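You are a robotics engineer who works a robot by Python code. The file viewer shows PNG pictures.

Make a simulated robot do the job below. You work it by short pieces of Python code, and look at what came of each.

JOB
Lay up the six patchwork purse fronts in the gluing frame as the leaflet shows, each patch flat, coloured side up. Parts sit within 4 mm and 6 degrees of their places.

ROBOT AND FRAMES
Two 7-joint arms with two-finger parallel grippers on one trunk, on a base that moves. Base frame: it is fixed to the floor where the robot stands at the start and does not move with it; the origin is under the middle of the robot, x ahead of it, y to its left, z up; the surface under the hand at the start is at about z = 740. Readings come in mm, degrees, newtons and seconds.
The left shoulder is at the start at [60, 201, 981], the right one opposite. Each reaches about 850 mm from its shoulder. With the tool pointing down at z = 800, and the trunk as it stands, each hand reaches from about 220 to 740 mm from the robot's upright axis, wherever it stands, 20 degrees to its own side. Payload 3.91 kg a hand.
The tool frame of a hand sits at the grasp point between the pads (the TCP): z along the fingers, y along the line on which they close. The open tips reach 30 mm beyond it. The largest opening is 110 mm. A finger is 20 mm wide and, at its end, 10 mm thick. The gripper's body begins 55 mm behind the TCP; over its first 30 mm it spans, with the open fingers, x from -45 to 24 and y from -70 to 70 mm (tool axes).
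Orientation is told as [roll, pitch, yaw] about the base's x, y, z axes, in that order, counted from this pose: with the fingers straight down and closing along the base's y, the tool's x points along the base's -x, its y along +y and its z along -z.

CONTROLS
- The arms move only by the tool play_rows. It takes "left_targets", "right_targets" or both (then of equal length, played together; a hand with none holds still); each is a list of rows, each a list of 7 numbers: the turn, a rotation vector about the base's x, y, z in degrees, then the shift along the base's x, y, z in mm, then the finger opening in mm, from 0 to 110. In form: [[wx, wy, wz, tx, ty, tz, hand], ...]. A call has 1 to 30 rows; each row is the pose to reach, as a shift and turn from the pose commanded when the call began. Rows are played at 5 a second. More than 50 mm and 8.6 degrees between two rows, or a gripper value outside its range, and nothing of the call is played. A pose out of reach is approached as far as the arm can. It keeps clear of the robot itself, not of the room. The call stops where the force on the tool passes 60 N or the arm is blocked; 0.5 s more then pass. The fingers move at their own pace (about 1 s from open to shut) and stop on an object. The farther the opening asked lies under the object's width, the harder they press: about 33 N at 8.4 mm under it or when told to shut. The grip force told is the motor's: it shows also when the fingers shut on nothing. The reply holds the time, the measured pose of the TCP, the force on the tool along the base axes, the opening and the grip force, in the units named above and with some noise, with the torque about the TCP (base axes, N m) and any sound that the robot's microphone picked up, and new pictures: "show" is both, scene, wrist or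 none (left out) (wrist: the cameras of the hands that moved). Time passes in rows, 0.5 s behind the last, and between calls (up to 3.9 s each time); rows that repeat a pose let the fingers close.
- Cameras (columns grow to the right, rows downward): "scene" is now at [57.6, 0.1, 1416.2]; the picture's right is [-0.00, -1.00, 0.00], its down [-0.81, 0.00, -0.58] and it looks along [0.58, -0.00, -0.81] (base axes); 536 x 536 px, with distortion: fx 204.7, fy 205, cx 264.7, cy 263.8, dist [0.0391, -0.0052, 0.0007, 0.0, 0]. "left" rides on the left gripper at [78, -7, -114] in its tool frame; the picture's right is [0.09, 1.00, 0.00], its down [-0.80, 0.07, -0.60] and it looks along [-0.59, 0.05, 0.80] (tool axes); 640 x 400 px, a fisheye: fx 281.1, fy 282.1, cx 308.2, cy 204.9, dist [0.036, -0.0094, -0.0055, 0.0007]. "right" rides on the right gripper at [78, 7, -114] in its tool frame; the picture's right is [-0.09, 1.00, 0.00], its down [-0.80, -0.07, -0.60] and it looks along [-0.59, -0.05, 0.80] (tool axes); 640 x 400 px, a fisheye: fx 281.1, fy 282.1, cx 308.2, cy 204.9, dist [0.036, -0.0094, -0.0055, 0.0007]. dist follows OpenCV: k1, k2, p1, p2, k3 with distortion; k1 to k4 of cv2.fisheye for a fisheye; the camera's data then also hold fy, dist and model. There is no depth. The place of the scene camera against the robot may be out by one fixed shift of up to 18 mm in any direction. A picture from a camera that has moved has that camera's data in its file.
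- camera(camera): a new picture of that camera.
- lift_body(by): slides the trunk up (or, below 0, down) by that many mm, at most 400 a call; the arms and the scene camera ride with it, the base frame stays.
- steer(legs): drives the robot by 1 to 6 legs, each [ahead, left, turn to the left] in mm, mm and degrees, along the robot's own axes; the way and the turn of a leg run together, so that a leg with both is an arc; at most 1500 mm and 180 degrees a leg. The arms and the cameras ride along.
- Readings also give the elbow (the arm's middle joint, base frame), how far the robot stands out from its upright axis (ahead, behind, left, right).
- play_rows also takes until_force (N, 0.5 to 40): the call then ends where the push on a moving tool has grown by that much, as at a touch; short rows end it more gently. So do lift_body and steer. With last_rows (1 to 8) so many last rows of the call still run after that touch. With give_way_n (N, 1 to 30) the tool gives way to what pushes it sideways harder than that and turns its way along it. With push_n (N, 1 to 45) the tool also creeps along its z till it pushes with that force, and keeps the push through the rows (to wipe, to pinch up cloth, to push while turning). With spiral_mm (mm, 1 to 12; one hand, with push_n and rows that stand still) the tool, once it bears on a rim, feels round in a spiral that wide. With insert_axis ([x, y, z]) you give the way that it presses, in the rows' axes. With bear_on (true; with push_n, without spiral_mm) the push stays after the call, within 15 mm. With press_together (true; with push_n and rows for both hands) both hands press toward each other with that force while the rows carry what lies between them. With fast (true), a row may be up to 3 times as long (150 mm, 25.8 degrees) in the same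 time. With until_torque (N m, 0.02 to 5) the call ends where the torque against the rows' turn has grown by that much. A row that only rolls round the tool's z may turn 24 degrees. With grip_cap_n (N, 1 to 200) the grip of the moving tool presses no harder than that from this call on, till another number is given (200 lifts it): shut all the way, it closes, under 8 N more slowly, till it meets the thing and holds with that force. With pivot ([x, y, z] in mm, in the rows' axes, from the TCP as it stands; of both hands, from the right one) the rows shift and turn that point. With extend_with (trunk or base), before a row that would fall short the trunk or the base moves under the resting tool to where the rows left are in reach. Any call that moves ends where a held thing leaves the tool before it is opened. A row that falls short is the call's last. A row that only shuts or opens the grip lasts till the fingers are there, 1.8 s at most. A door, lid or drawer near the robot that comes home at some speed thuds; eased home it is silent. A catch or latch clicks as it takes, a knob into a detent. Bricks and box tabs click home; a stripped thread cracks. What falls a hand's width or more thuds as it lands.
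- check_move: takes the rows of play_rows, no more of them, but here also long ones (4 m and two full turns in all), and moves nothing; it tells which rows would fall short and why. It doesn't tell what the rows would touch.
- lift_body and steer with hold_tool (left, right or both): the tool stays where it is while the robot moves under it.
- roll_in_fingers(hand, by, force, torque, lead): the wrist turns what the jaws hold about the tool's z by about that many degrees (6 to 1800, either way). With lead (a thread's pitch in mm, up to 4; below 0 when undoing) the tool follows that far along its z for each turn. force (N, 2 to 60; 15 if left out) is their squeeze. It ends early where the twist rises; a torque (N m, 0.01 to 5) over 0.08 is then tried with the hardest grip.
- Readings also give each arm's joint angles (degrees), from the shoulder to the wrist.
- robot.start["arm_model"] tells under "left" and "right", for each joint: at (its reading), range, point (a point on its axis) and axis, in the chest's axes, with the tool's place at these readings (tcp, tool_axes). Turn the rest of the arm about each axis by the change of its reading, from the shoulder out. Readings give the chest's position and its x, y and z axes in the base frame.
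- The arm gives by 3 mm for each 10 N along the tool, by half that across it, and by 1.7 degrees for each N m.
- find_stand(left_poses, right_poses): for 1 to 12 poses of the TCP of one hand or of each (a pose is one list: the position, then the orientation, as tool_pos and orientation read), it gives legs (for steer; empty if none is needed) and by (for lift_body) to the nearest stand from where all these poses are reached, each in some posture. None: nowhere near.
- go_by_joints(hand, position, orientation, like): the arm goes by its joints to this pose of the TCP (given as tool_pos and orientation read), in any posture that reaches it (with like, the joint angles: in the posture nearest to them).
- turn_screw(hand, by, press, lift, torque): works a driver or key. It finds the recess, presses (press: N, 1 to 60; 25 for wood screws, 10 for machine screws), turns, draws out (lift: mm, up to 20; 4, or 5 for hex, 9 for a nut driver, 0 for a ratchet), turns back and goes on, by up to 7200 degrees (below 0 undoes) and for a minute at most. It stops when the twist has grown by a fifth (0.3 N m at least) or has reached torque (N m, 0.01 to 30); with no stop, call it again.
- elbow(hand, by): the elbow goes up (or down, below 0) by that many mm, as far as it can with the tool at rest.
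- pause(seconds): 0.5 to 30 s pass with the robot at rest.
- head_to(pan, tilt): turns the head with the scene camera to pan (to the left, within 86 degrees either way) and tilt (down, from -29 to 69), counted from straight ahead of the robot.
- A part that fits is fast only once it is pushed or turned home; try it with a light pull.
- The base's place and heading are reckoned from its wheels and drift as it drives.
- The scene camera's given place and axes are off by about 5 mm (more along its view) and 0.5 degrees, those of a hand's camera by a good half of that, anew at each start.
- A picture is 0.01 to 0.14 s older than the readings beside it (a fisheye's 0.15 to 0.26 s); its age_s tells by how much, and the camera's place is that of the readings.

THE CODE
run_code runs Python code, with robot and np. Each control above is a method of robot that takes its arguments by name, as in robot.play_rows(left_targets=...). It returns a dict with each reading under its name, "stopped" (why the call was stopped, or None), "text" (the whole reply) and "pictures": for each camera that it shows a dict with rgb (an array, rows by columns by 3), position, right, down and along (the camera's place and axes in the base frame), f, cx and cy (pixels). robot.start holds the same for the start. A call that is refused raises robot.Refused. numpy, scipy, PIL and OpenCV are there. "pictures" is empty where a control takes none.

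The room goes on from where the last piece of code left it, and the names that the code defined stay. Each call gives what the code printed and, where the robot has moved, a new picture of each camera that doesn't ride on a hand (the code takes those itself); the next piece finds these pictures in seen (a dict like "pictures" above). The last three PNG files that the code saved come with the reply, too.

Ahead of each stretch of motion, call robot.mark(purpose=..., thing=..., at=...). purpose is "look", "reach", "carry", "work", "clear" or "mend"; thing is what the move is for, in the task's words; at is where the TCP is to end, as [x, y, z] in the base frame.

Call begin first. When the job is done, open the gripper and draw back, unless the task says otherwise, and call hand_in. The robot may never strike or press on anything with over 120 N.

Request:
begin()

```text
The code runs in /workdir/runs/start0.
time_s: 0.0
left_tool_pos: [453.8, 245.3, 1029.2]
left_orientation: [0.1, 0.1, -0.1]
left_contact_force: [0.6, 0.1, -0.2]
left_ft_torque: [0.03, 0.03, 0.01]
left_grip_width: 109.9
left_grasp_force: 0.0
left_joint angles: [-6.2, 15.7, 0.7, 87.7, -20.4, 79.8, 11.0]
left_elbow: [152.1, 303.9, 1287.3]
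right_tool_pos: [412.4, -167.3, 1056.9]
right_orientation: [0.0, 0.1, 0.0]
right_contact_force: [-0.4, 0.0, -0.6]
right_ft_torque: [0.0, 0.01, -0.02]
right_grip_width: 110.2
right_grasp_force: 0.0
right_joint angles: [-15.2, 12.2, 5.7, 92.3, -20.0, 83.4, 24.6]
right_elbow: [127.7, -296.8, 1298.3]
trunk travel left (down, up): [-425.0, 165.0]
robot x, y, heading: [-2.4, 0.4, -0.1]
stands out: [499.0, 287.0, 370.0, 369.0]
chest position: [1.1, -0.2, 981.1]
chest axes: [[1.0, 0.0, -0.0016], [0.0, 1.0, -0.0001], [0.0016, 0.0001, 1.0]]
head pan, tilt: [-0.1, 54.3]
at 0 s; pictures: scene
```

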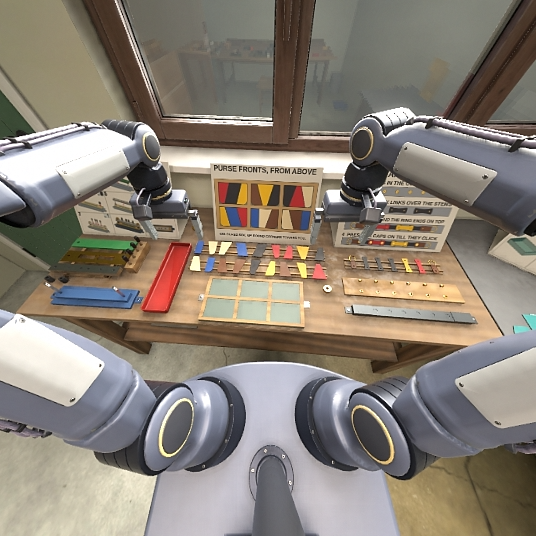

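```python
from PIL import Image
import cv2
print(robot.start.keys())
print(robot.start['arm_model'])
P={}
for c in ['scene','left','right']:
    r=robot.camera(camera=c)
    p=r['pictures'][c]; P[c]=p
    print({k:v for k,v in p.items() if k!='rgb'})
im=Image.fromarray(P['scene']['rgb']).crop((180,150,350,340)).resize((1020,1140),Image.LANCZOS); im.save('s.png')
Image.fromarray(P['left']['rgb']).resize((1280,800),Image.LANCZOS).save('l.png')
Image.fromarray(P['right']['rgb']).resize((1280,800),Image.LANCZOS).save('r.png')
```

```text
dict_keys(['stopped', 'text', 'time_s', 'left_tool_pos', 'left_orientation', 'left_contact_force', 'left_ft_torque', 'left_grip_width', 'left_grasp_force', 'left_joint angles', 'left_elbow', 'right_tool_pos', 'right_orientation', 'right_contact_force', 'right_ft_torque', 'right_grip_width', 'right_grasp_force', 'right_joint angles', 'right_elbow', 'trunk travel left (down, up)', 'robot x, y, heading', 'stands out', 'chest position', 'chest axes', 'head pan, tilt', 'pictures', 'arm_model'])
{'left': {'at': [-6.16, 15.65, 0.69, 87.67, -20.43, 79.8, 11.04], 'range': [[-129.0, 129.0], [-84.0, 118.0], [-147.0, 147.0], [2.0, 152.0], [-164.0, 164.0], [-115.0, 115.0], [-172.0, 172.0]], 'point': [[58.7, 146.1, -150.8], [58.4, 201.3, 0.3], [85.5, 232.0, 93.1], [148.6, 303.6, 309.6], [245.1, 284.8, 292.1], [450.1, 244.9, 255.0], [450.3, 244.9, 185.0]], 'axis': [[-0.0015, 0.3428, 0.9394], [0.1079, 0.934, -0.3406], [-0.2668, -0.3029, -0.9149], [0.1194, 0.9316, -0.3432], [-0.9664, 0.1884, 0.1751], [0.1914, 0.9815, 0.0005], [-0.0021, -0.0001, 1.0]], 'slides': [False, False, False, False, False, False, False], 'tcp': [450.6, 244.9, 50.0], 'tool_axes': [[-1.0, -0.0001, -0.0021], [-0.0001, 1.0, 0.0001], [0.0021, 0.0001, -1.0]]}, 'right': {'at': [-15.24, 12.19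, 5.71, 92.26, -20.03, 83.44, 24.57], 'range': [[-129.0, 129.0], [-84.0, 118.0], [-147.0, 147.0], [2.0, 152.0], [-164.0, 164.0], [-115.0, 115.0], [-172.0, 172.0]], 'point': [[58.7, -146.3, -150.9], [58.4, -201.5, 0.3], [79.0, -230.2, 95.4], [126.8, -297.2, 317.2], [217.0, -256.0, 306.0], [408.8, -168.3, 282.2], [408.9, -168.3, 212.2]], 'axis': [[0.0015, 0.343, -0.9393], [-0.2633, 0.9063, 0.3306], [0.2023, -0.2832, 0.9375], [-0.3559, 0.8706, 0.3397], [0.9037, 0.4133, -0.1122], [-0.416, 0.9094, -0.0007], [0.0021, 0.0003, -1.0]], 'slides': [False, False, False, False, False, False, False], 'tcp': [409.2, -168.3, 77.1], 'tool_axes': [[-1.0, -0.0001, -0.0021], [-0.0001, 1.0, 0.0002], [0.0021, 0.0003, -1.0]]}}
{'position': array([5.7600e+01, 1.0000e-01, 1.4162e+03]), 'right': array([-1.e-03, -1.e+00,  1.e-04]), 'down': array([-8.132e-01,  7.000e-04, -5.820e-01]), 'along': array([ 5.820e-01, -7.000e-04, -8.132e-01]), 'f': 204.7, 'cx': 264.7, 'cy': 263.8, 'fy': 205.0, 'dist': array([ 0.0391, -0.0052,  0.0007,  0.    ,  0.    ]), 'model': 'radial', 'age_s': 0.025}
{'position': array([ 376.1,  237.4, 1143.4]), 'right': array([-8.860e-02,  9.961e-01,  9.000e-04]), 'down': array([0.8017, 0.0708, 0.5936]), 'along': array([ 0.5912,  0.0532, -0.8048]), 'f': 281.1, 'cx': 308.2, 'cy': 204.9, 'fy': 282.1, 'dist': array([ 0.036 , -0.0094, -0.0055,  0.0007]), 'model': 'fisheye', 'age_s': 0.185}
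{'position': array([ 333.8, -161.8, 1170.4]), 'right': array([8.710e-02, 9.962e-01, 7.000e-04]), 'down': array([ 0.8014, -0.0705,  0.5939]), 'along': array([ 0.5917, -0.0512, -0.8045]), 'f': 281.1, 'cx': 308.2, 'cy': 204.9, 'fy': 282.1, 'dist': array([ 0.036 , -0.0094, -0.0055,  0.0007]), 'model': 'fisheye', 'age_s': 0.171}
at 0 s; pictures: s.png, l.png, r.png
```

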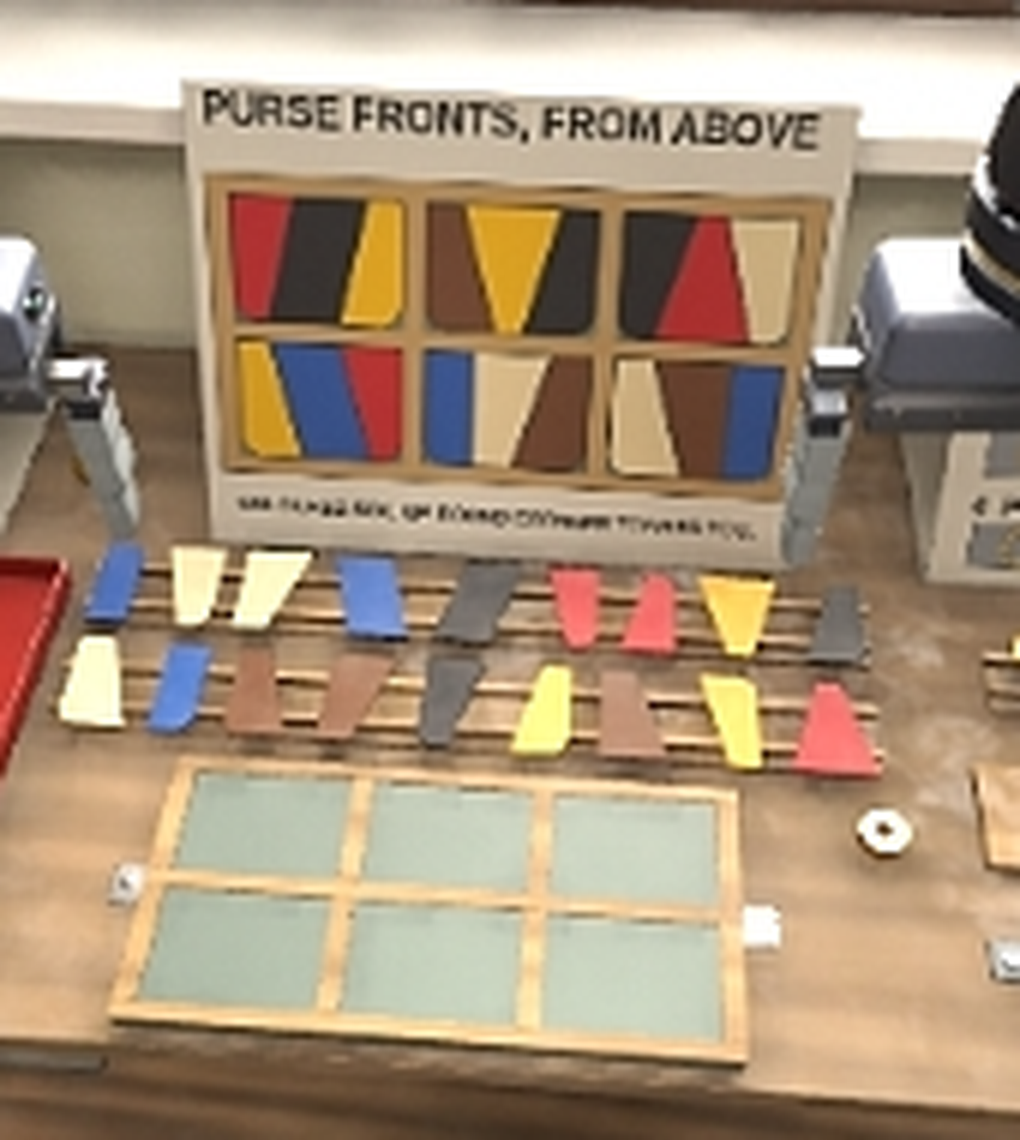

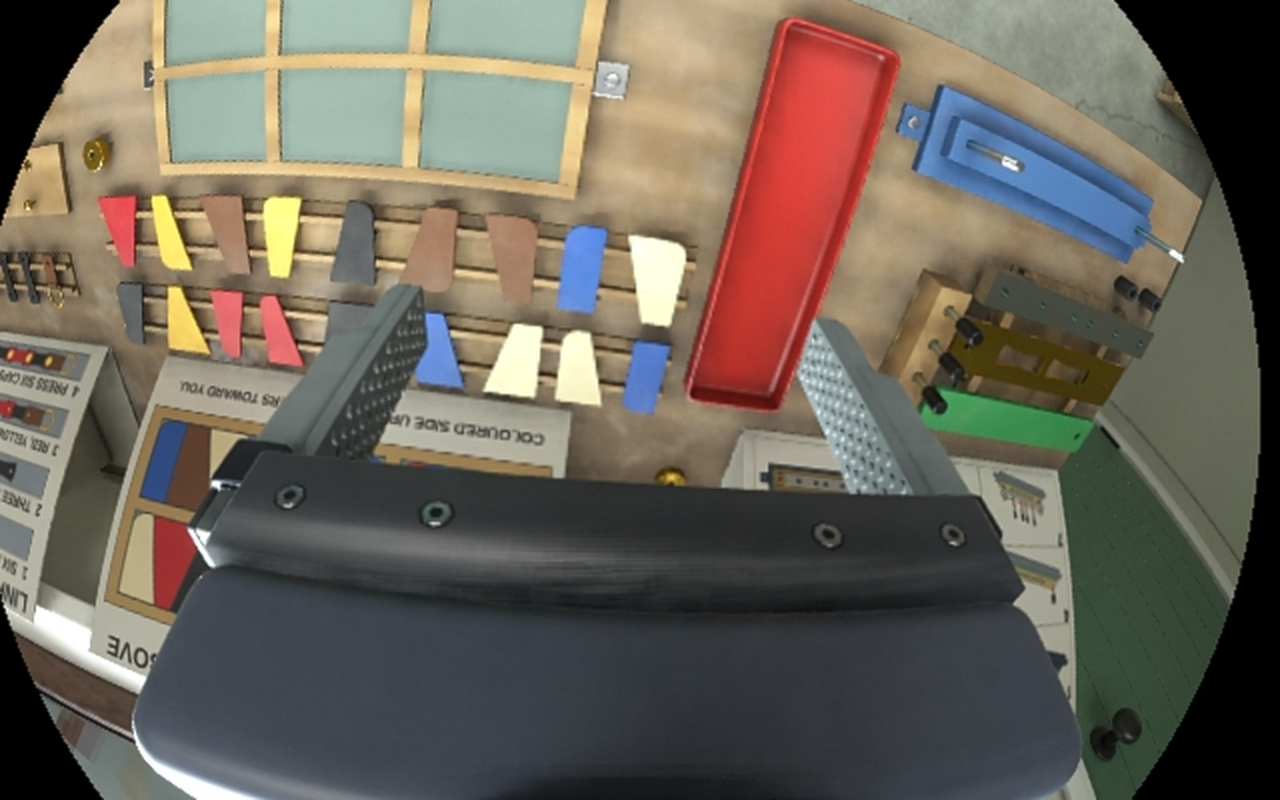

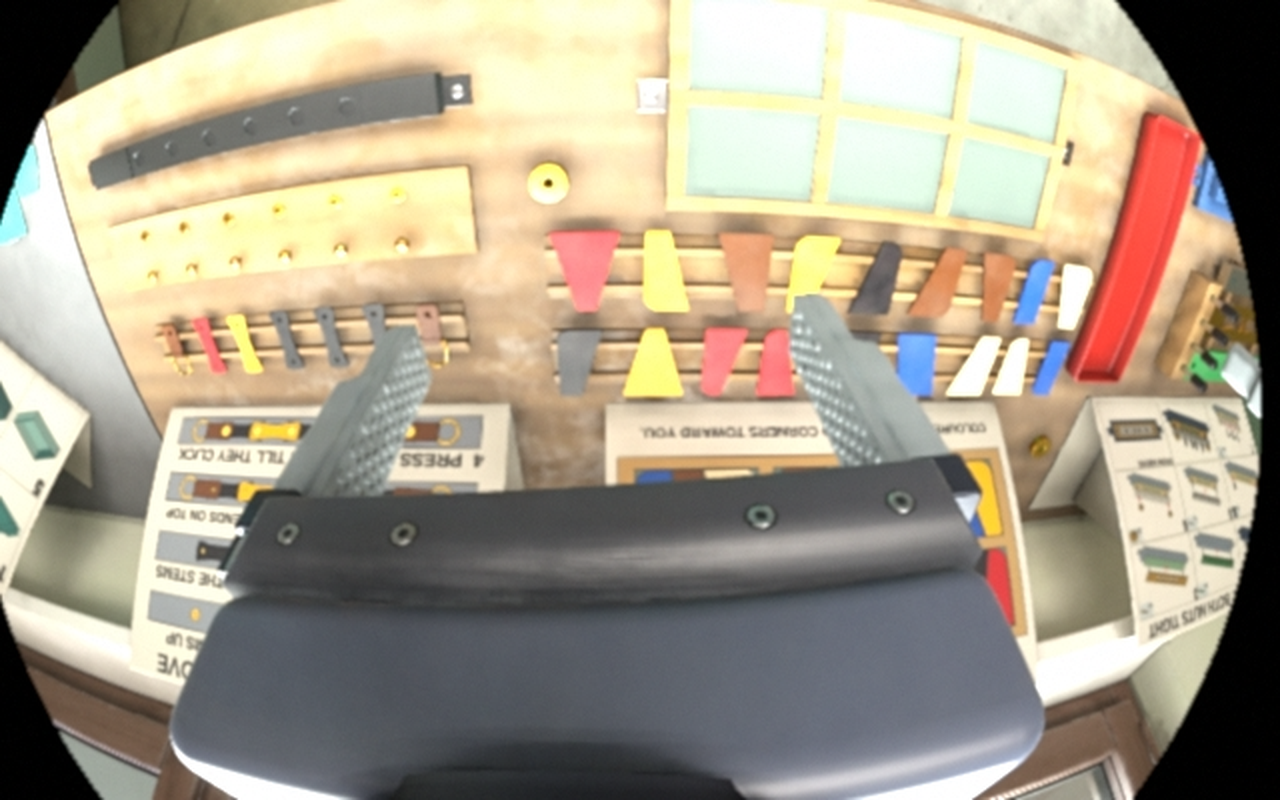

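```python
def proj(p,X):
    X=np.asarray(X,float); d=X-p['position']
    x=d@p['right']; y=d@p['down']; z=d@p['along']
    k=p['dist']
    if p['model']=='fisheye':
        r=np.hypot(x,y); th=np.arctan2(r,z)
        td=th*(1+k[0]*th**2+k[1]*th**4+k[2]*th**6+k[3]*th**8)
        s=td/np.maximum(r,1e-9)
        return np.stack([p['cx']+p['f']*x*s,p['cy']+p['fy']*y*s],-1)
    a=x/z;b=y/z;r2=a*a+b*b
    rad=1+k[0]*r2+k[1]*r2**2+k[4]*r2**3
    u=a*rad+2*k[2]*a*b+k[3]*(r2+2*a*a); v=b*rad+k[2]*(r2+2*b*b)+2*k[3]*a*b
    return np.stack([p['cx']+p['f']*u,p['cy']+p['fy']*v],-1)
def ray(p,uv):
    uv=np.asarray(uv,float).reshape(-1,2)
    K=np.array([[p['f'],0,p['cx']],[0,p['fy'],p['cy']],[0,0,1]])
    if p['model']=='fisheye':
        a=(uv[:,0]-p['cx'])/p['f']; b=(uv[:,1]-p['cy'])/p['fy']; td=np.hypot(a,b); th=td.copy(); k=p['dist']
        for _ in range(20):
            th=td/(1+k[0]*th**2+k[1]*th**4+k[2]*th**6+k[3]*th**8)
        s=np.sin(th)/np.maximum(td,1e-9)
        d=np.stack([a*s,b*s,np.cos(th)],-1)
    else:
        n=cv2.undistortPoints(uv.reshape(-1,1,2),K,np.array(p['dist'])).reshape(-1,2)
        d=np.c_[n,np.ones(len(n))]; d/=np.linalg.norm(d,axis=1,keepdims=True)
    return d@np.array([p['right'],p['down'],p['along']])
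def hit(p,uv,z):
    d=ray(p,uv); t=(z-p['position'][2])/d[:,2]
    return p['position']+d*t[:,None]
def ortho(p,z,x0,x1,y0,y1,s=3,interp=cv2.INTER_CUBIC):
    # up = +x, left = +y
    xs=x1-(np.arange(int((x1-x0)*s)))/s; ys=y1-(np.arange(int((y1-y0)*s)))/s
    XX,YY=np.meshgrid(xs,ys,indexing='ij')
    uv=proj(p,np.stack([XX,YY,np.full_like(XX,z)],-1)).astype(np.float32)
    return cv2.remap(p['rgb'],uv[...,0],uv[...,1],interp)
def grid(im,x0,x1,y0,y1,s,step=50):
    im=im.copy()
    for x in range(int(np.ceil(x0/step)*step),int(x1)+1,step):
        v=int(round((x1-x)*s)); cv2.line(im,(0,v),(12,v),(0,0,0),1); cv2.putText(im,str(x),(14,v+4),0,0.45,(0,0,0),1)
        for y in range(int(np.ceil(y0/step)*step),int(y1)+1,step):
            u=int(round((y1-y)*s)); cv2.drawMarker(im,(u,v),(255,0,255),cv2.MARKER_CROSS,7,1)
    for y in range(int(np.ceil(y0/step)*step),int(y1)+1,step):
        u=int(round((y1-y)*s)); cv2.putText(im,str(y),(u-12,14),0,0.45,(0,0,0),1)
    return im
def save(im,n): Image.fromarray(im).save(n)
def avgpic(c,n=6):
    ps=[robot.camera(camera=c)['pictures'][c] for _ in range(n)]
    p=dict(ps[-1]); p['rgb']=np.mean([q['rgb'].astype(float) for q in ps],0).round().astype(np.uint8)
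    for k in ['position','right','down','along']: p[k]=np.mean([q[k] for q in ps],0)
    return p
P0={c:avgpic(c,8) for c in ['scene','left','right']}
B=(300,680,-270,300)
for c in P0: save(grid(ortho(P0[c],745,*B,s=2.4),*B,2.4),c+'.png')
```

```text
at 0 s; pictures: scene.png, left.png, right.png
```

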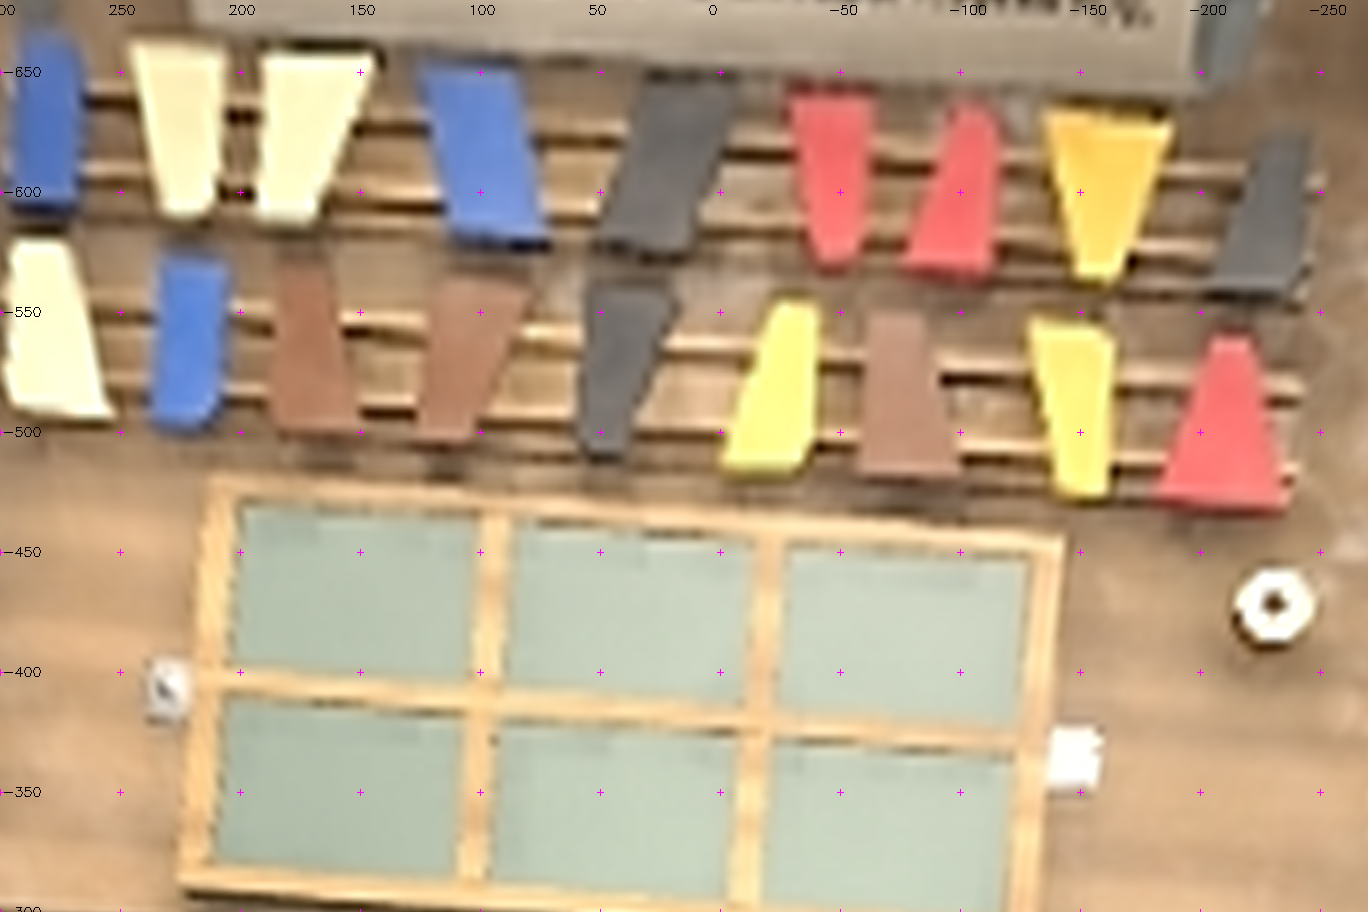

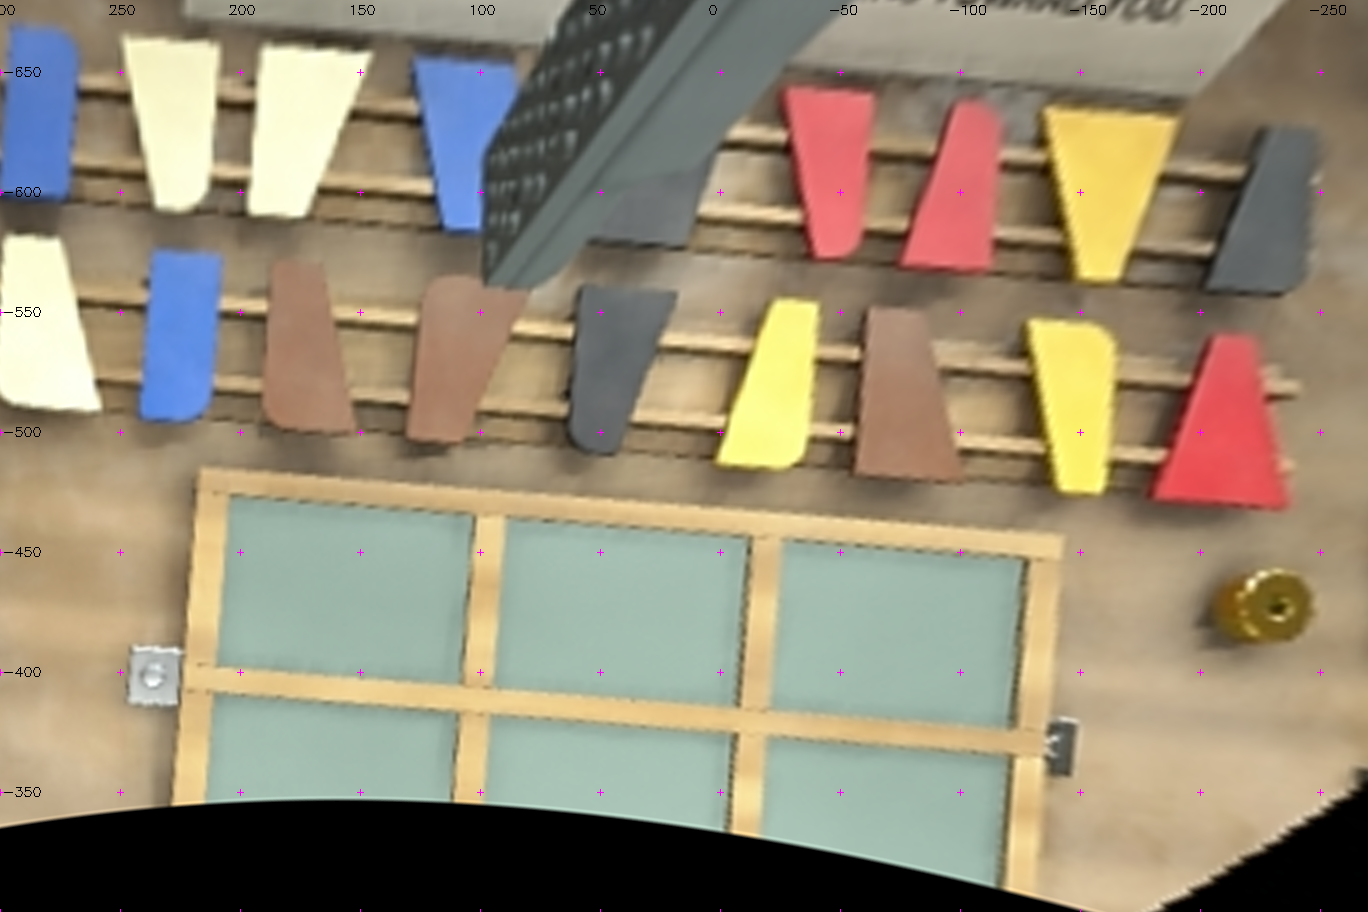

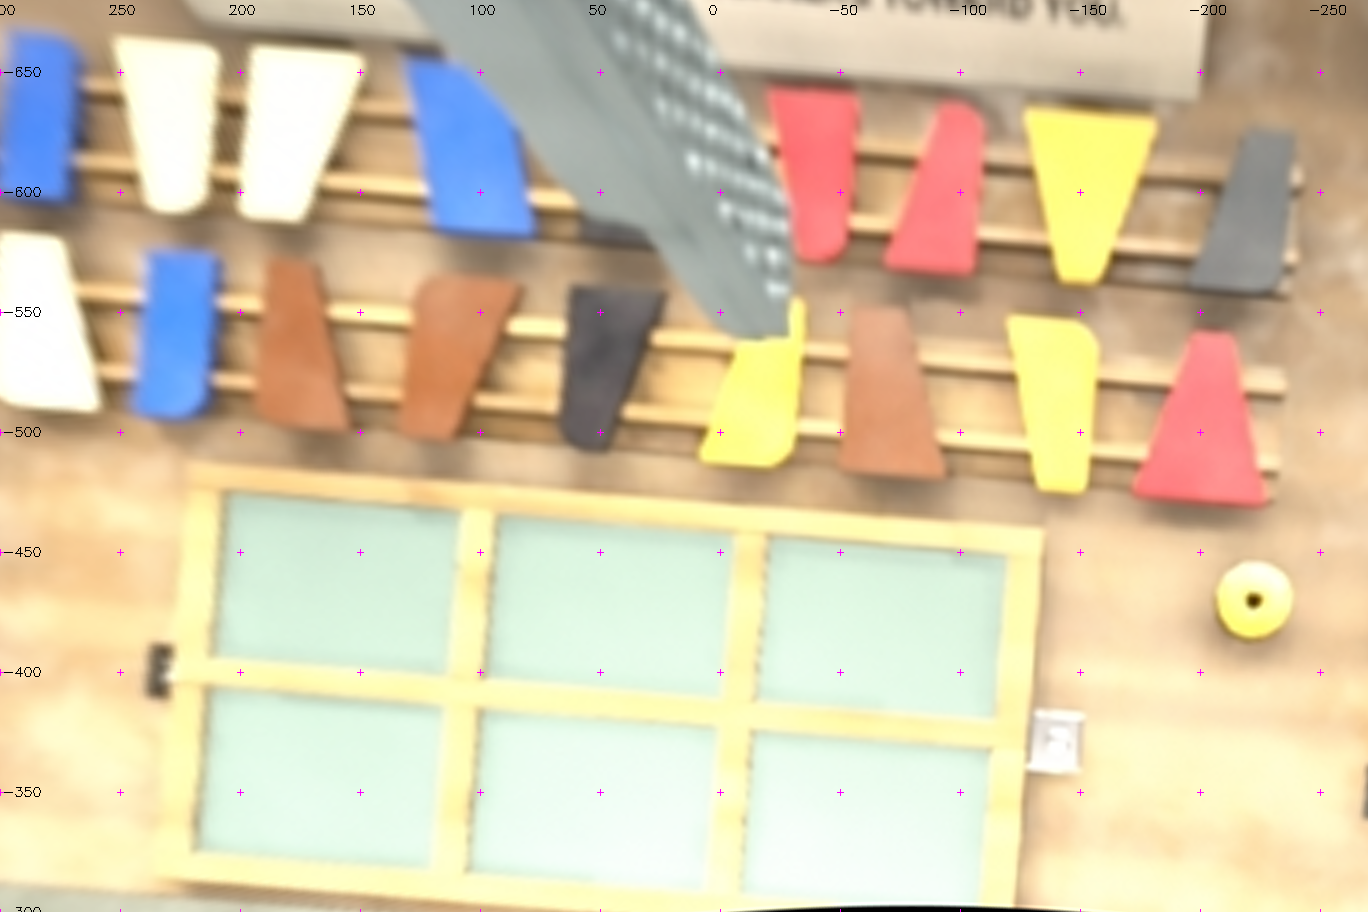

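```python
p=P0['scene']
# leaflet frame outer corners in the zoomed crop
cz=np.array([[207,172],[831,200],[783,498],[222,468]],float)
uv=cz/6+[180,150]-0.5
d=ray(p,uv); R=np.array([p['right'],p['down'],p['along']]); n=d@R.T; n=n[:,:2]/n[:,2:]
W,H=1080,520
Hm=cv2.getPerspectiveTransform(np.float32([[60,140],[60+W,140],[60+W,140+H],[60,140+H]]),np.float32(n))
uu,vv=np.meshgrid(np.arange(W+120),np.arange(H+320))
q=np.stack([uu,vv,np.ones_like(uu)],-1)@Hm.T; q/=q[...,2:]
X=p['position']+100*q@R
m=proj(p,X).astype(np.float32)
leaf=cv2.remap(p['rgb'],m[...,0],m[...,1],cv2.INTER_LANCZOS4)
save(leaf,'leaf.png')
Image.fromarray(P0['left']['rgb']).crop((40,80,370,230)).resize((1650,750),Image.LANCZOS).save('l.png')
Image.fromarray(P0['right']['rgb']).crop((260,0,570,230)).resize((1550,1150),Image.LANCZOS).save('r.png')
```

```text
at 0 s; pictures: leaf.png, l.png, r.png
```

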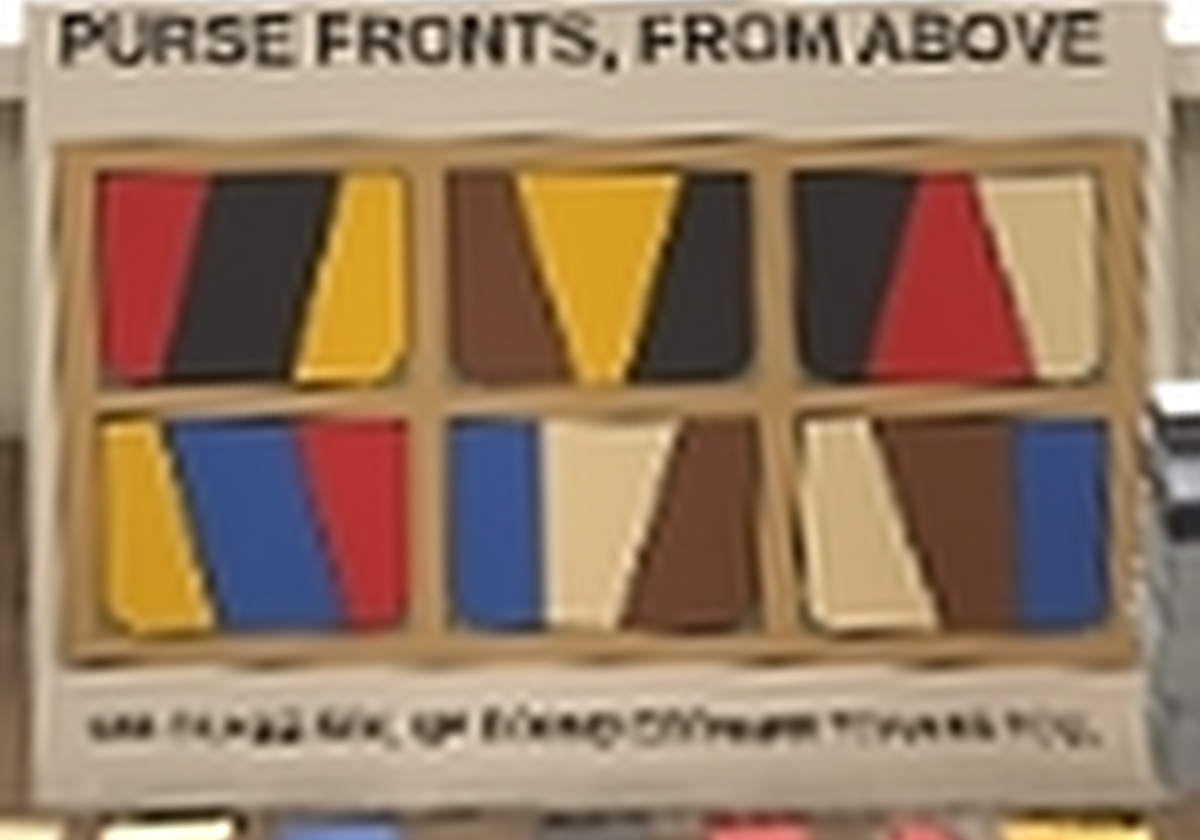

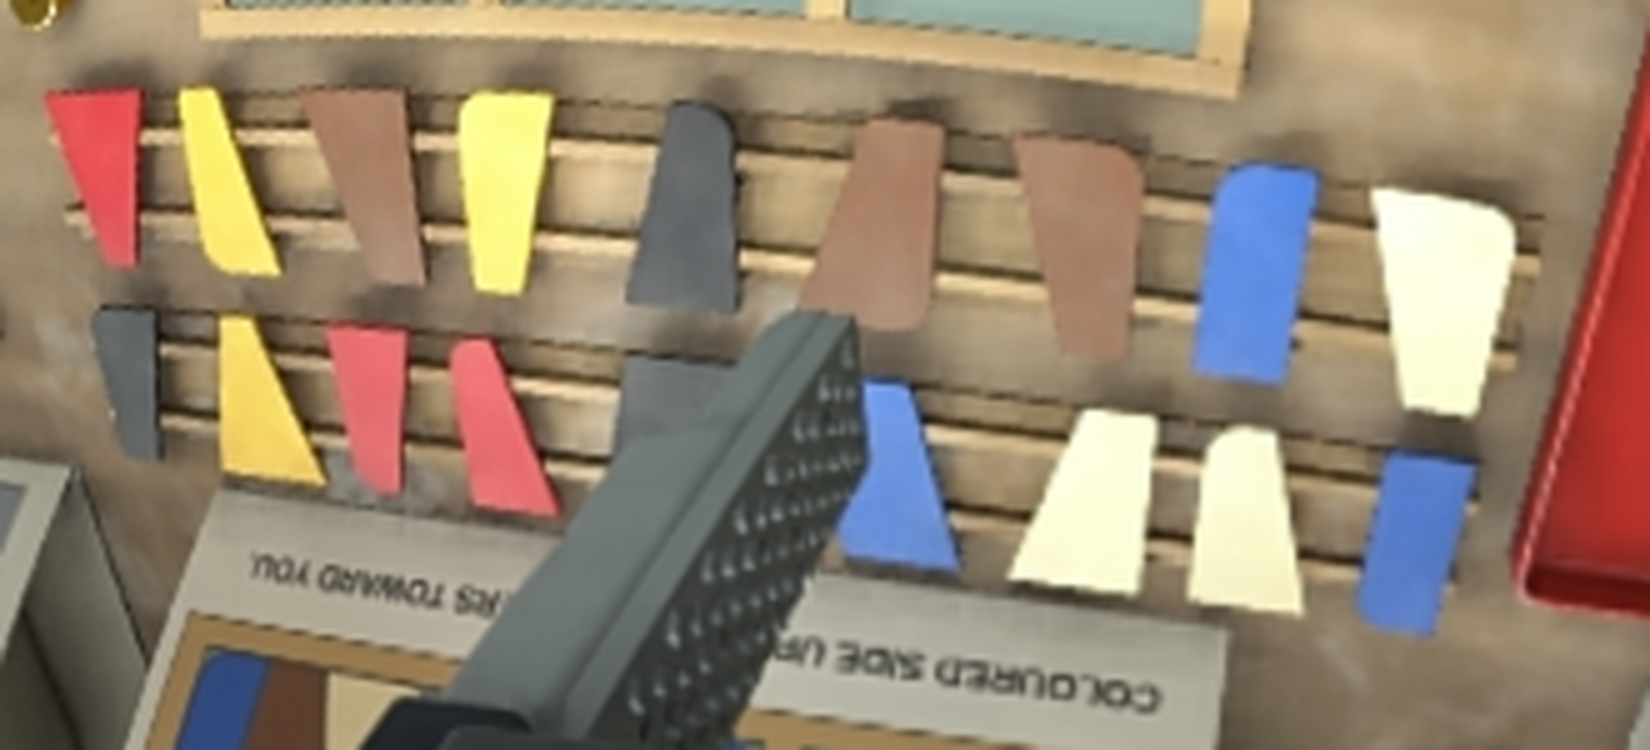

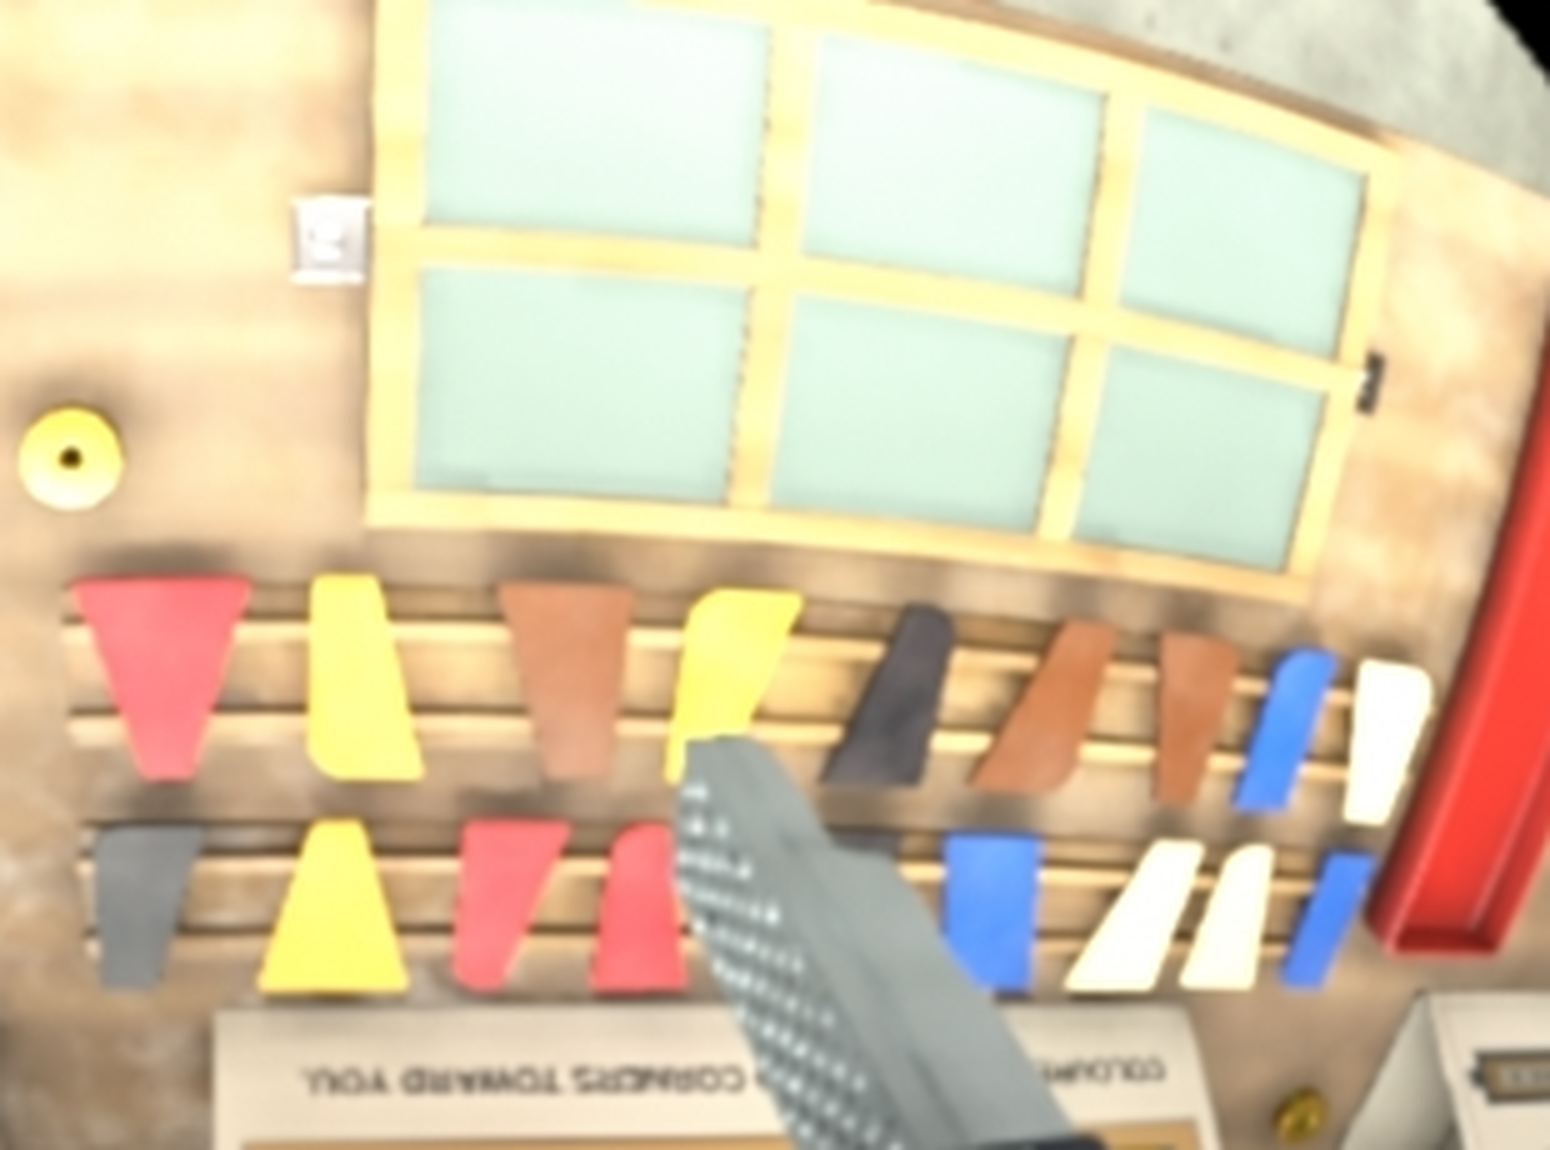

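```python
np.set_printoptions(precision=2,suppress=True,linewidth=160)
p=P0['scene']
b=hit(p,[[215.0,239.5],[310.3,243.7]],742); print(b,np.linalg.norm(b[0]-b[1]))
for z in range(900,1060,20):
    t=hit(p,[[210,162.8],[322.8,167.3]],z); print(z,t.ravel(),np.linalg.norm(t[0]-t[1]))
from scipy.spatial.transform import Rotation as Rot
R0=np.diag([-1.,1,-1])
def Rtool(o): return Rot.from_euler('xyz',o,degrees=True).as_matrix()@R0
st=robot.start
for h in ['left','right']:
    p=P0[h]; R=Rtool(st[h+'_orientation']); t=np.array(st[h+'_tool_pos'])
    print(h,R.T@(p['position']-t),[np.round(R.T@p[k],4).tolist() for k in['right','down','along']])
    im=cv2.resize(p['rgb'],None,fx=6,fy=6,interpolation=cv2.INTER_CUBIC)
    for sy in(-1,1):
        for z in (30,20,10,0,-10):
            for x in(-10,10):
                for y in (55,65):
                    uv=(proj(p,t+R@np.array([x,sy*y,z]))+0.5)*6
                    cv2.circle(im,(int(uv[0]),int(uv[1])),3,(255,0,0) if y==55 else (0,0,255),-1)
    save(np.hstack([im[780:1500,780:1400],im[780:1500,2300:2950]]),h+'.png')
print(robot.camera(camera='left')['text'])
```

```text
[[ 672.05  218.71  742.  ]
 [ 647.25 -198.76  742.  ]] 418.2129044415337
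900 [1011.91  256.83  900.    972.71 -268.43  900.  ] 526.7183662222494
920 [ 974.93  246.88  920.    937.26 -258.03  920.  ] 506.31083556660246
940 [ 937.96  236.93  940.    901.8  -247.62  940.  ] 485.9033049109554
960 [ 900.99  226.98  960.    866.35 -237.22  960.  ] 465.49577425530845
980 [ 864.01  217.04  980.    830.89 -226.82  980.  ] 445.08824359966144
1000 [ 827.04  207.09 1000.    795.43 -216.41 1000.  ] 424.68071294401443
1020 [ 790.06  197.14 1020.    759.98 -206.01 1020.  ] 404.2731822883675
1040 [ 753.09  187.2  1040.    724.52 -195.6  1040.  ] 383.8656516327204
left [  77.89   -7.84 -114.08] [[0.0903, 0.9959, 0.001], [-0.8005, 0.0732, -0.5949], [-0.5925, 0.0528, 0.8039]]
right [  78.8     5.5  -113.36] [[-0.0871, 0.9962, -0.0009], [-0.8004, -0.0705, -0.5953], [-0.5931, -0.0512, 0.8035]]
taken
at 0 s; pictures: left.png, right.png
```

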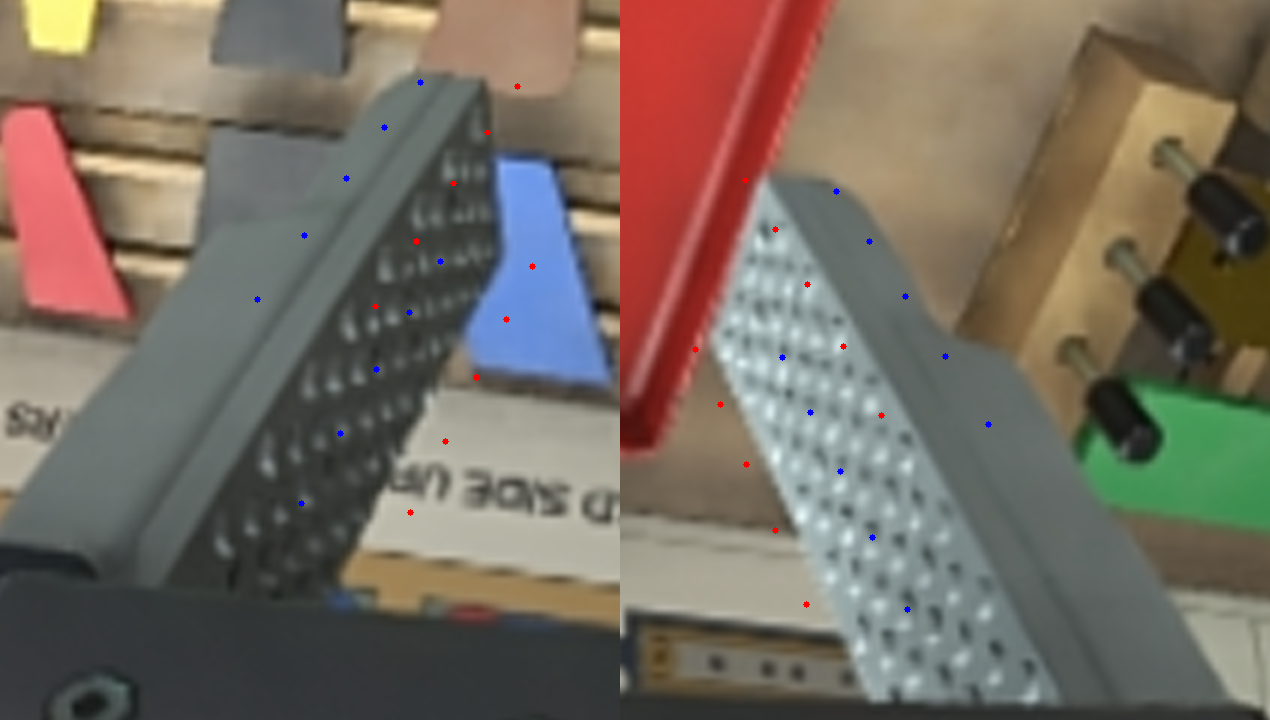

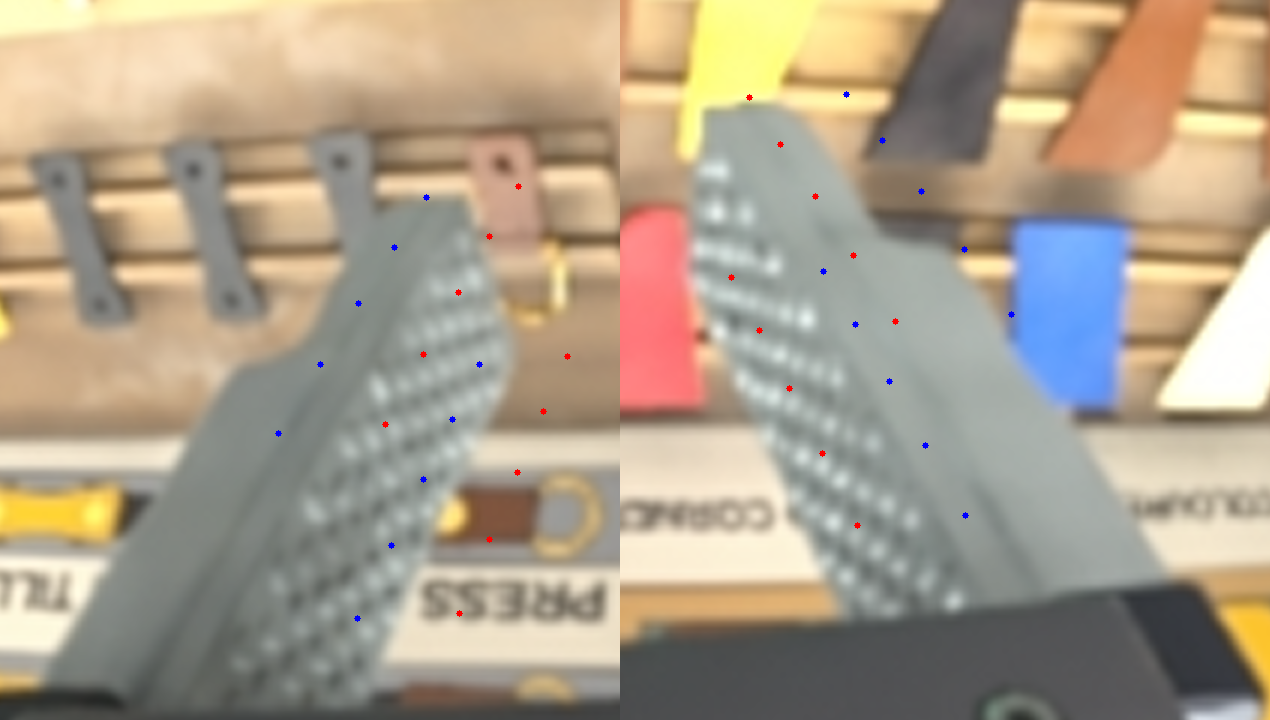

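```python
r=robot.camera(camera='left'); print(r.keys())
ps=[robot.camera(camera='left')['pictures']['left'] for _ in range(20)]
print(np.std([q['position'] for q in ps],0),np.std([q['along'] for q in ps],0)*1000,np.std([q['right'] for q in ps],0)*1000)
def chk(h,pos,yaw):
    t=np.array(st[h+'_tool_pos'])
    rows=[[0,0,yaw,*(np.array(pos)+[0,0,60]-t),80],[0,0,yaw,*(np.array(pos)-t),80]]
    return robot.check_move(**{h+'_targets':rows})['text']
for h,pos in [('left',(632,283,778)),('left',(612,22,778)),('left',(335,-105,782)),('left',(420,-112,782)),('right',(607,-45,778)),('right',(437,190,782)),('right',(357,195,782)),('right',(592,-228,778))]:
    for yaw in (85.5,-94.5):
        print(h,pos,yaw,chk(h,pos,yaw))
```

```text
dict_keys(['stopped', 'text', 'taken', 'pictures'])
[0. 0. 0.] [0. 0. 0.] [0. 0. 0.]
left (632, 283, 778) 85.5 every row is in reach
left (632, 283, 778) -94.5 every row is in reach
left (612, 22, 778) 85.5 every row is in reach
left (612, 22, 778) -94.5 every row is in reach
left (335, -105, 782) 85.5 every row is in reach
left (335, -105, 782) -94.5 every row is in reach
left (420, -112, 782) 85.5 left hand would fall short: row 1, 2 (row 1: the arm would meet the other arm; short by 63.0 mm and 14.0 degrees; the last pose is in reach with the trunk moved by 50.0 mm; with extend_with the robot looks for a place from which the rows are in reach)
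left (420, -112, 782) -94.5 left hand would fall short: row 1, 2 (row 1: the arm would meet the other arm; short by 63.0 mm and 15.0 degrees; the last pose is in reach with the trunk moved by 50.0 mm; with extend_with the robot looks for a place from which the rows are in reach)
right (607, -45, 778) 85.5 every row is in reach
right (607, -45, 778) -94.5 every row is in reach
right (437, 190, 782) 85.5 right hand would fall short: row 1, 2 (row 1: the arm would meet the other arm; short by 66.0 mm and 14.0 degrees; the last pose is in reach with the trunk moved by 50.0 mm; with extend_with the robot looks for a place from which the rows are in reach)
right (437, 190, 782) -94.5 right hand would fall short: row 1, 2 (row 1: the arm would meet the other arm; short by 65.0 mm and 15.0 degrees; the last pose is in reach with the trunk moved by 50.0 mm; with extend_with the robot looks for a place from which the rows are in reach)
right (357, 195, 782) 85.5 every row is in reach
right (357, 195, 782) -94.5 every row is in reach
right (592, -228, 778) 85.5 every row is in reach
right (592, -228, 778) -94.5 every row is in reach
at 0 s; pictures: scene
```

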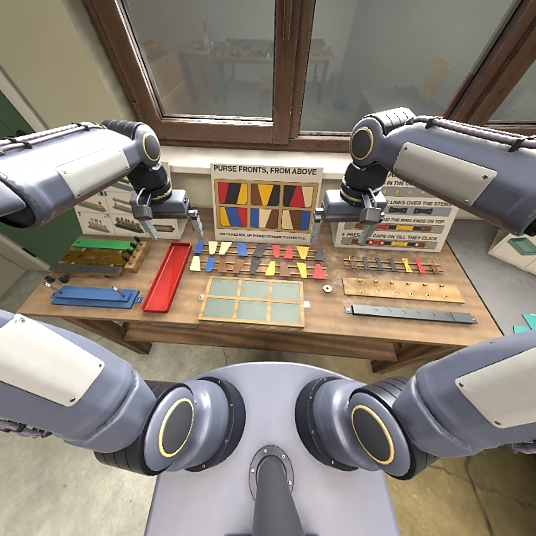

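```python
from scipy.optimize import least_squares
LOG=[]; MOUNT={'left':[], 'right':[]}; VIEWS=[]
def camR(p): 
    M=np.array([p['right'],p['down'],p['along']]).T
    U,_,Vt=np.linalg.svd(M); return U@Vt
def add_mount(h,r,p):
    R=Rtool(r[h+'_orientation']); t=np.array(r[h+'_tool_pos'])
    MOUNT[h].append((R.T@(p['position']-t),R.T@camR(p)))
for h in MOUNT: add_mount(h,st,P0[h])
def mount(h):
    return np.mean([m[0] for m in MOUNT[h]],0),Rot.from_matrix(np.array([m[1] for m in MOUNT[h]])).mean().as_matrix()
def toolpose(h,p):
    mt,mR=mount(h); R=camR(p)@mR.T
    return p['position']-R@mt,R
def eul(R): return Rot.from_matrix(R@R0.T).as_euler('xyz',degrees=True)
OPEN={'left':110.,'right':110.}
def now(h):
    p=robot.camera(camera=h)['pictures'][h]; return toolpose(h,p)
def ease(s): return s*s*(3-2*s)
def mkrows(h,pts,yaws,opens,tilt=(0,0)):
    t,R=now(h); e=eul(R); rows=[]; n=len(pts)
    for i,(q,y,o) in enumerate(zip(pts,yaws,opens)):
        a=min(1,(i+1)/max(1,n-1))
        Rt=Rtool([e[0]*(1-a)+tilt[0]*a,e[1]*(1-a)+tilt[1]*a,y])
        w=Rot.from_matrix(Rt@R.T).as_rotvec(degrees=True)
        rows.append([*map(float,w),*map(float,np.array(q)-t),float(o)])
    return rows
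def bez(C,s):
    C=[np.array(c,float)[None].repeat(len(s),0) for c in C]; s=s[:,None]
    while len(C)>1: C=[C[i]*(1-s)+C[i+1]*s for i in range(len(C)-1)]
    return C[0]
def plan(h,ctrl,yaw,op=None,vmax=42,wmax=8.0,nmin=3,op_from=0.0):
    """smooth Bezier path from the present pose through control points"""
    t,R=now(h); y0=eul(R)[2]; o0=OPEN[h]; op=o0 if op is None else op
    C=[t]+[np.array(c,float) for c in ctrl]
    for n in range(nmin,31):
        u=np.arange(1,n+1)/n
        s=0.6*ease(u)+0.4*u if n>0 else u
        pts=bez(C,s); ys=y0+(yaw-y0)*s
        if np.max(np.linalg.norm(np.diff(np.vstack([t,pts]),axis=0),axis=1))<=vmax and np.max(np.abs(np.diff(np.r_[y0,ys])))<=wmax: break
    os_=o0+(op-o0)*np.clip((u-op_from)/(0.8-op_from),0,1)
    return pts,ys,os_
def play(h,rows,**kw):
    r=robot.play_rows(**{h+'_targets':rows},**kw); LOG.append(r); OPEN[h]=rows[-1][6]
    p=robot.camera(camera=h)['pictures'][h]; add_mount(h,r,p)
    t,R=toolpose(h,p)
    print(h,'t',r['time_s'],'stop',r['stopped'],'pos',t,'ori',eul(R),'F',r[h+'_contact_force'],'w',r[h+'_grip_width'],'g',r[h+'_grasp_force'])
    return r
def snap(h,tag,n=4):
    p=avgpic(h,n); p['hand']=h; p['tag']=tag; p['width']=LOG[-1][h+'_grip_width'] if LOG else 110; VIEWS.append(p); return p
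for h in ['left','right']:
    P0[h]['hand']=h; P0[h]['tag']='start'; P0[h]['width']=110; VIEWS.append(P0[h])
tgt=[533,179,830]
robot.mark(purpose='reach',thing='brown patch for the far middle purse front',at=tgt)
rows=mkrows('left',*plan('left',[[533,179,920],tgt],-94.5,79))
print(len(rows),robot.check_move(left_targets=rows)['text'])
r=play('left',rows); print(r['text'])
p=snap('left','h12')
save(cv2.resize(p['rgb'],None,fx=2.5,fy=2.5,interpolation=cv2.INTER_CUBIC),'l.png')
```

```text
16 every row is in reach
left t 4.2 stop None pos [531.88 178.62 830.49] ori [ -0.12  -0.03 -94.48] F [1.0, -0.2, -0.7] w 78.9 g 0.1
time_s: 4.2
left_tool_pos: [530.9, 179.0, 831.1]
left_orientation: [-0.2, 0.0, -94.5]
left_contact_force: [1.0, -0.2, -0.7]
left_ft_torque: [0.05, -0.01, 0.0]
left_grip_width: 78.9
left_grasp_force: 0.1
left_joint angles: [4.7, 44.4, 14.6, 86.5, -36.0, 58.2, -66.7]
left_elbow: [296.3, 303.6, 1199.9]
right_tool_pos: [412.4, -167.2, 1056.8]
right_orientation: [0.0, 0.1, 0.0]
right_contact_force: [-0.2, -0.1, 0.0]
right_ft_torque: [-0.01, -0.01, 0.05]
right_grip_width: 110.2
right_grasp_force: 0.0
right_joint angles: [-15.3, 12.1, 5.7, 92.3, -20.0, 83.5, 24.6]
right_elbow: [127.7, -296.8, 1298.3]
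left joints allow a turn about the tool's z of: [120.0, -300.0]
trunk travel left (down, up): [-425.0, 165.0]
robot x, y, heading: [-2.4, 0.4, -0.1]
stands out: [589.0, 287.0, 376.0, 369.0]
chest position: [1.4, -0.3, 981.1]
chest axes: [[1.0, 0.0, -0.002], [0.0, 1.0, 0.0], [0.002, 0.0, 1.0]]
head pan, tilt: [-0.1, 54.3]
at 4 s; pictures: scene, l.png
```

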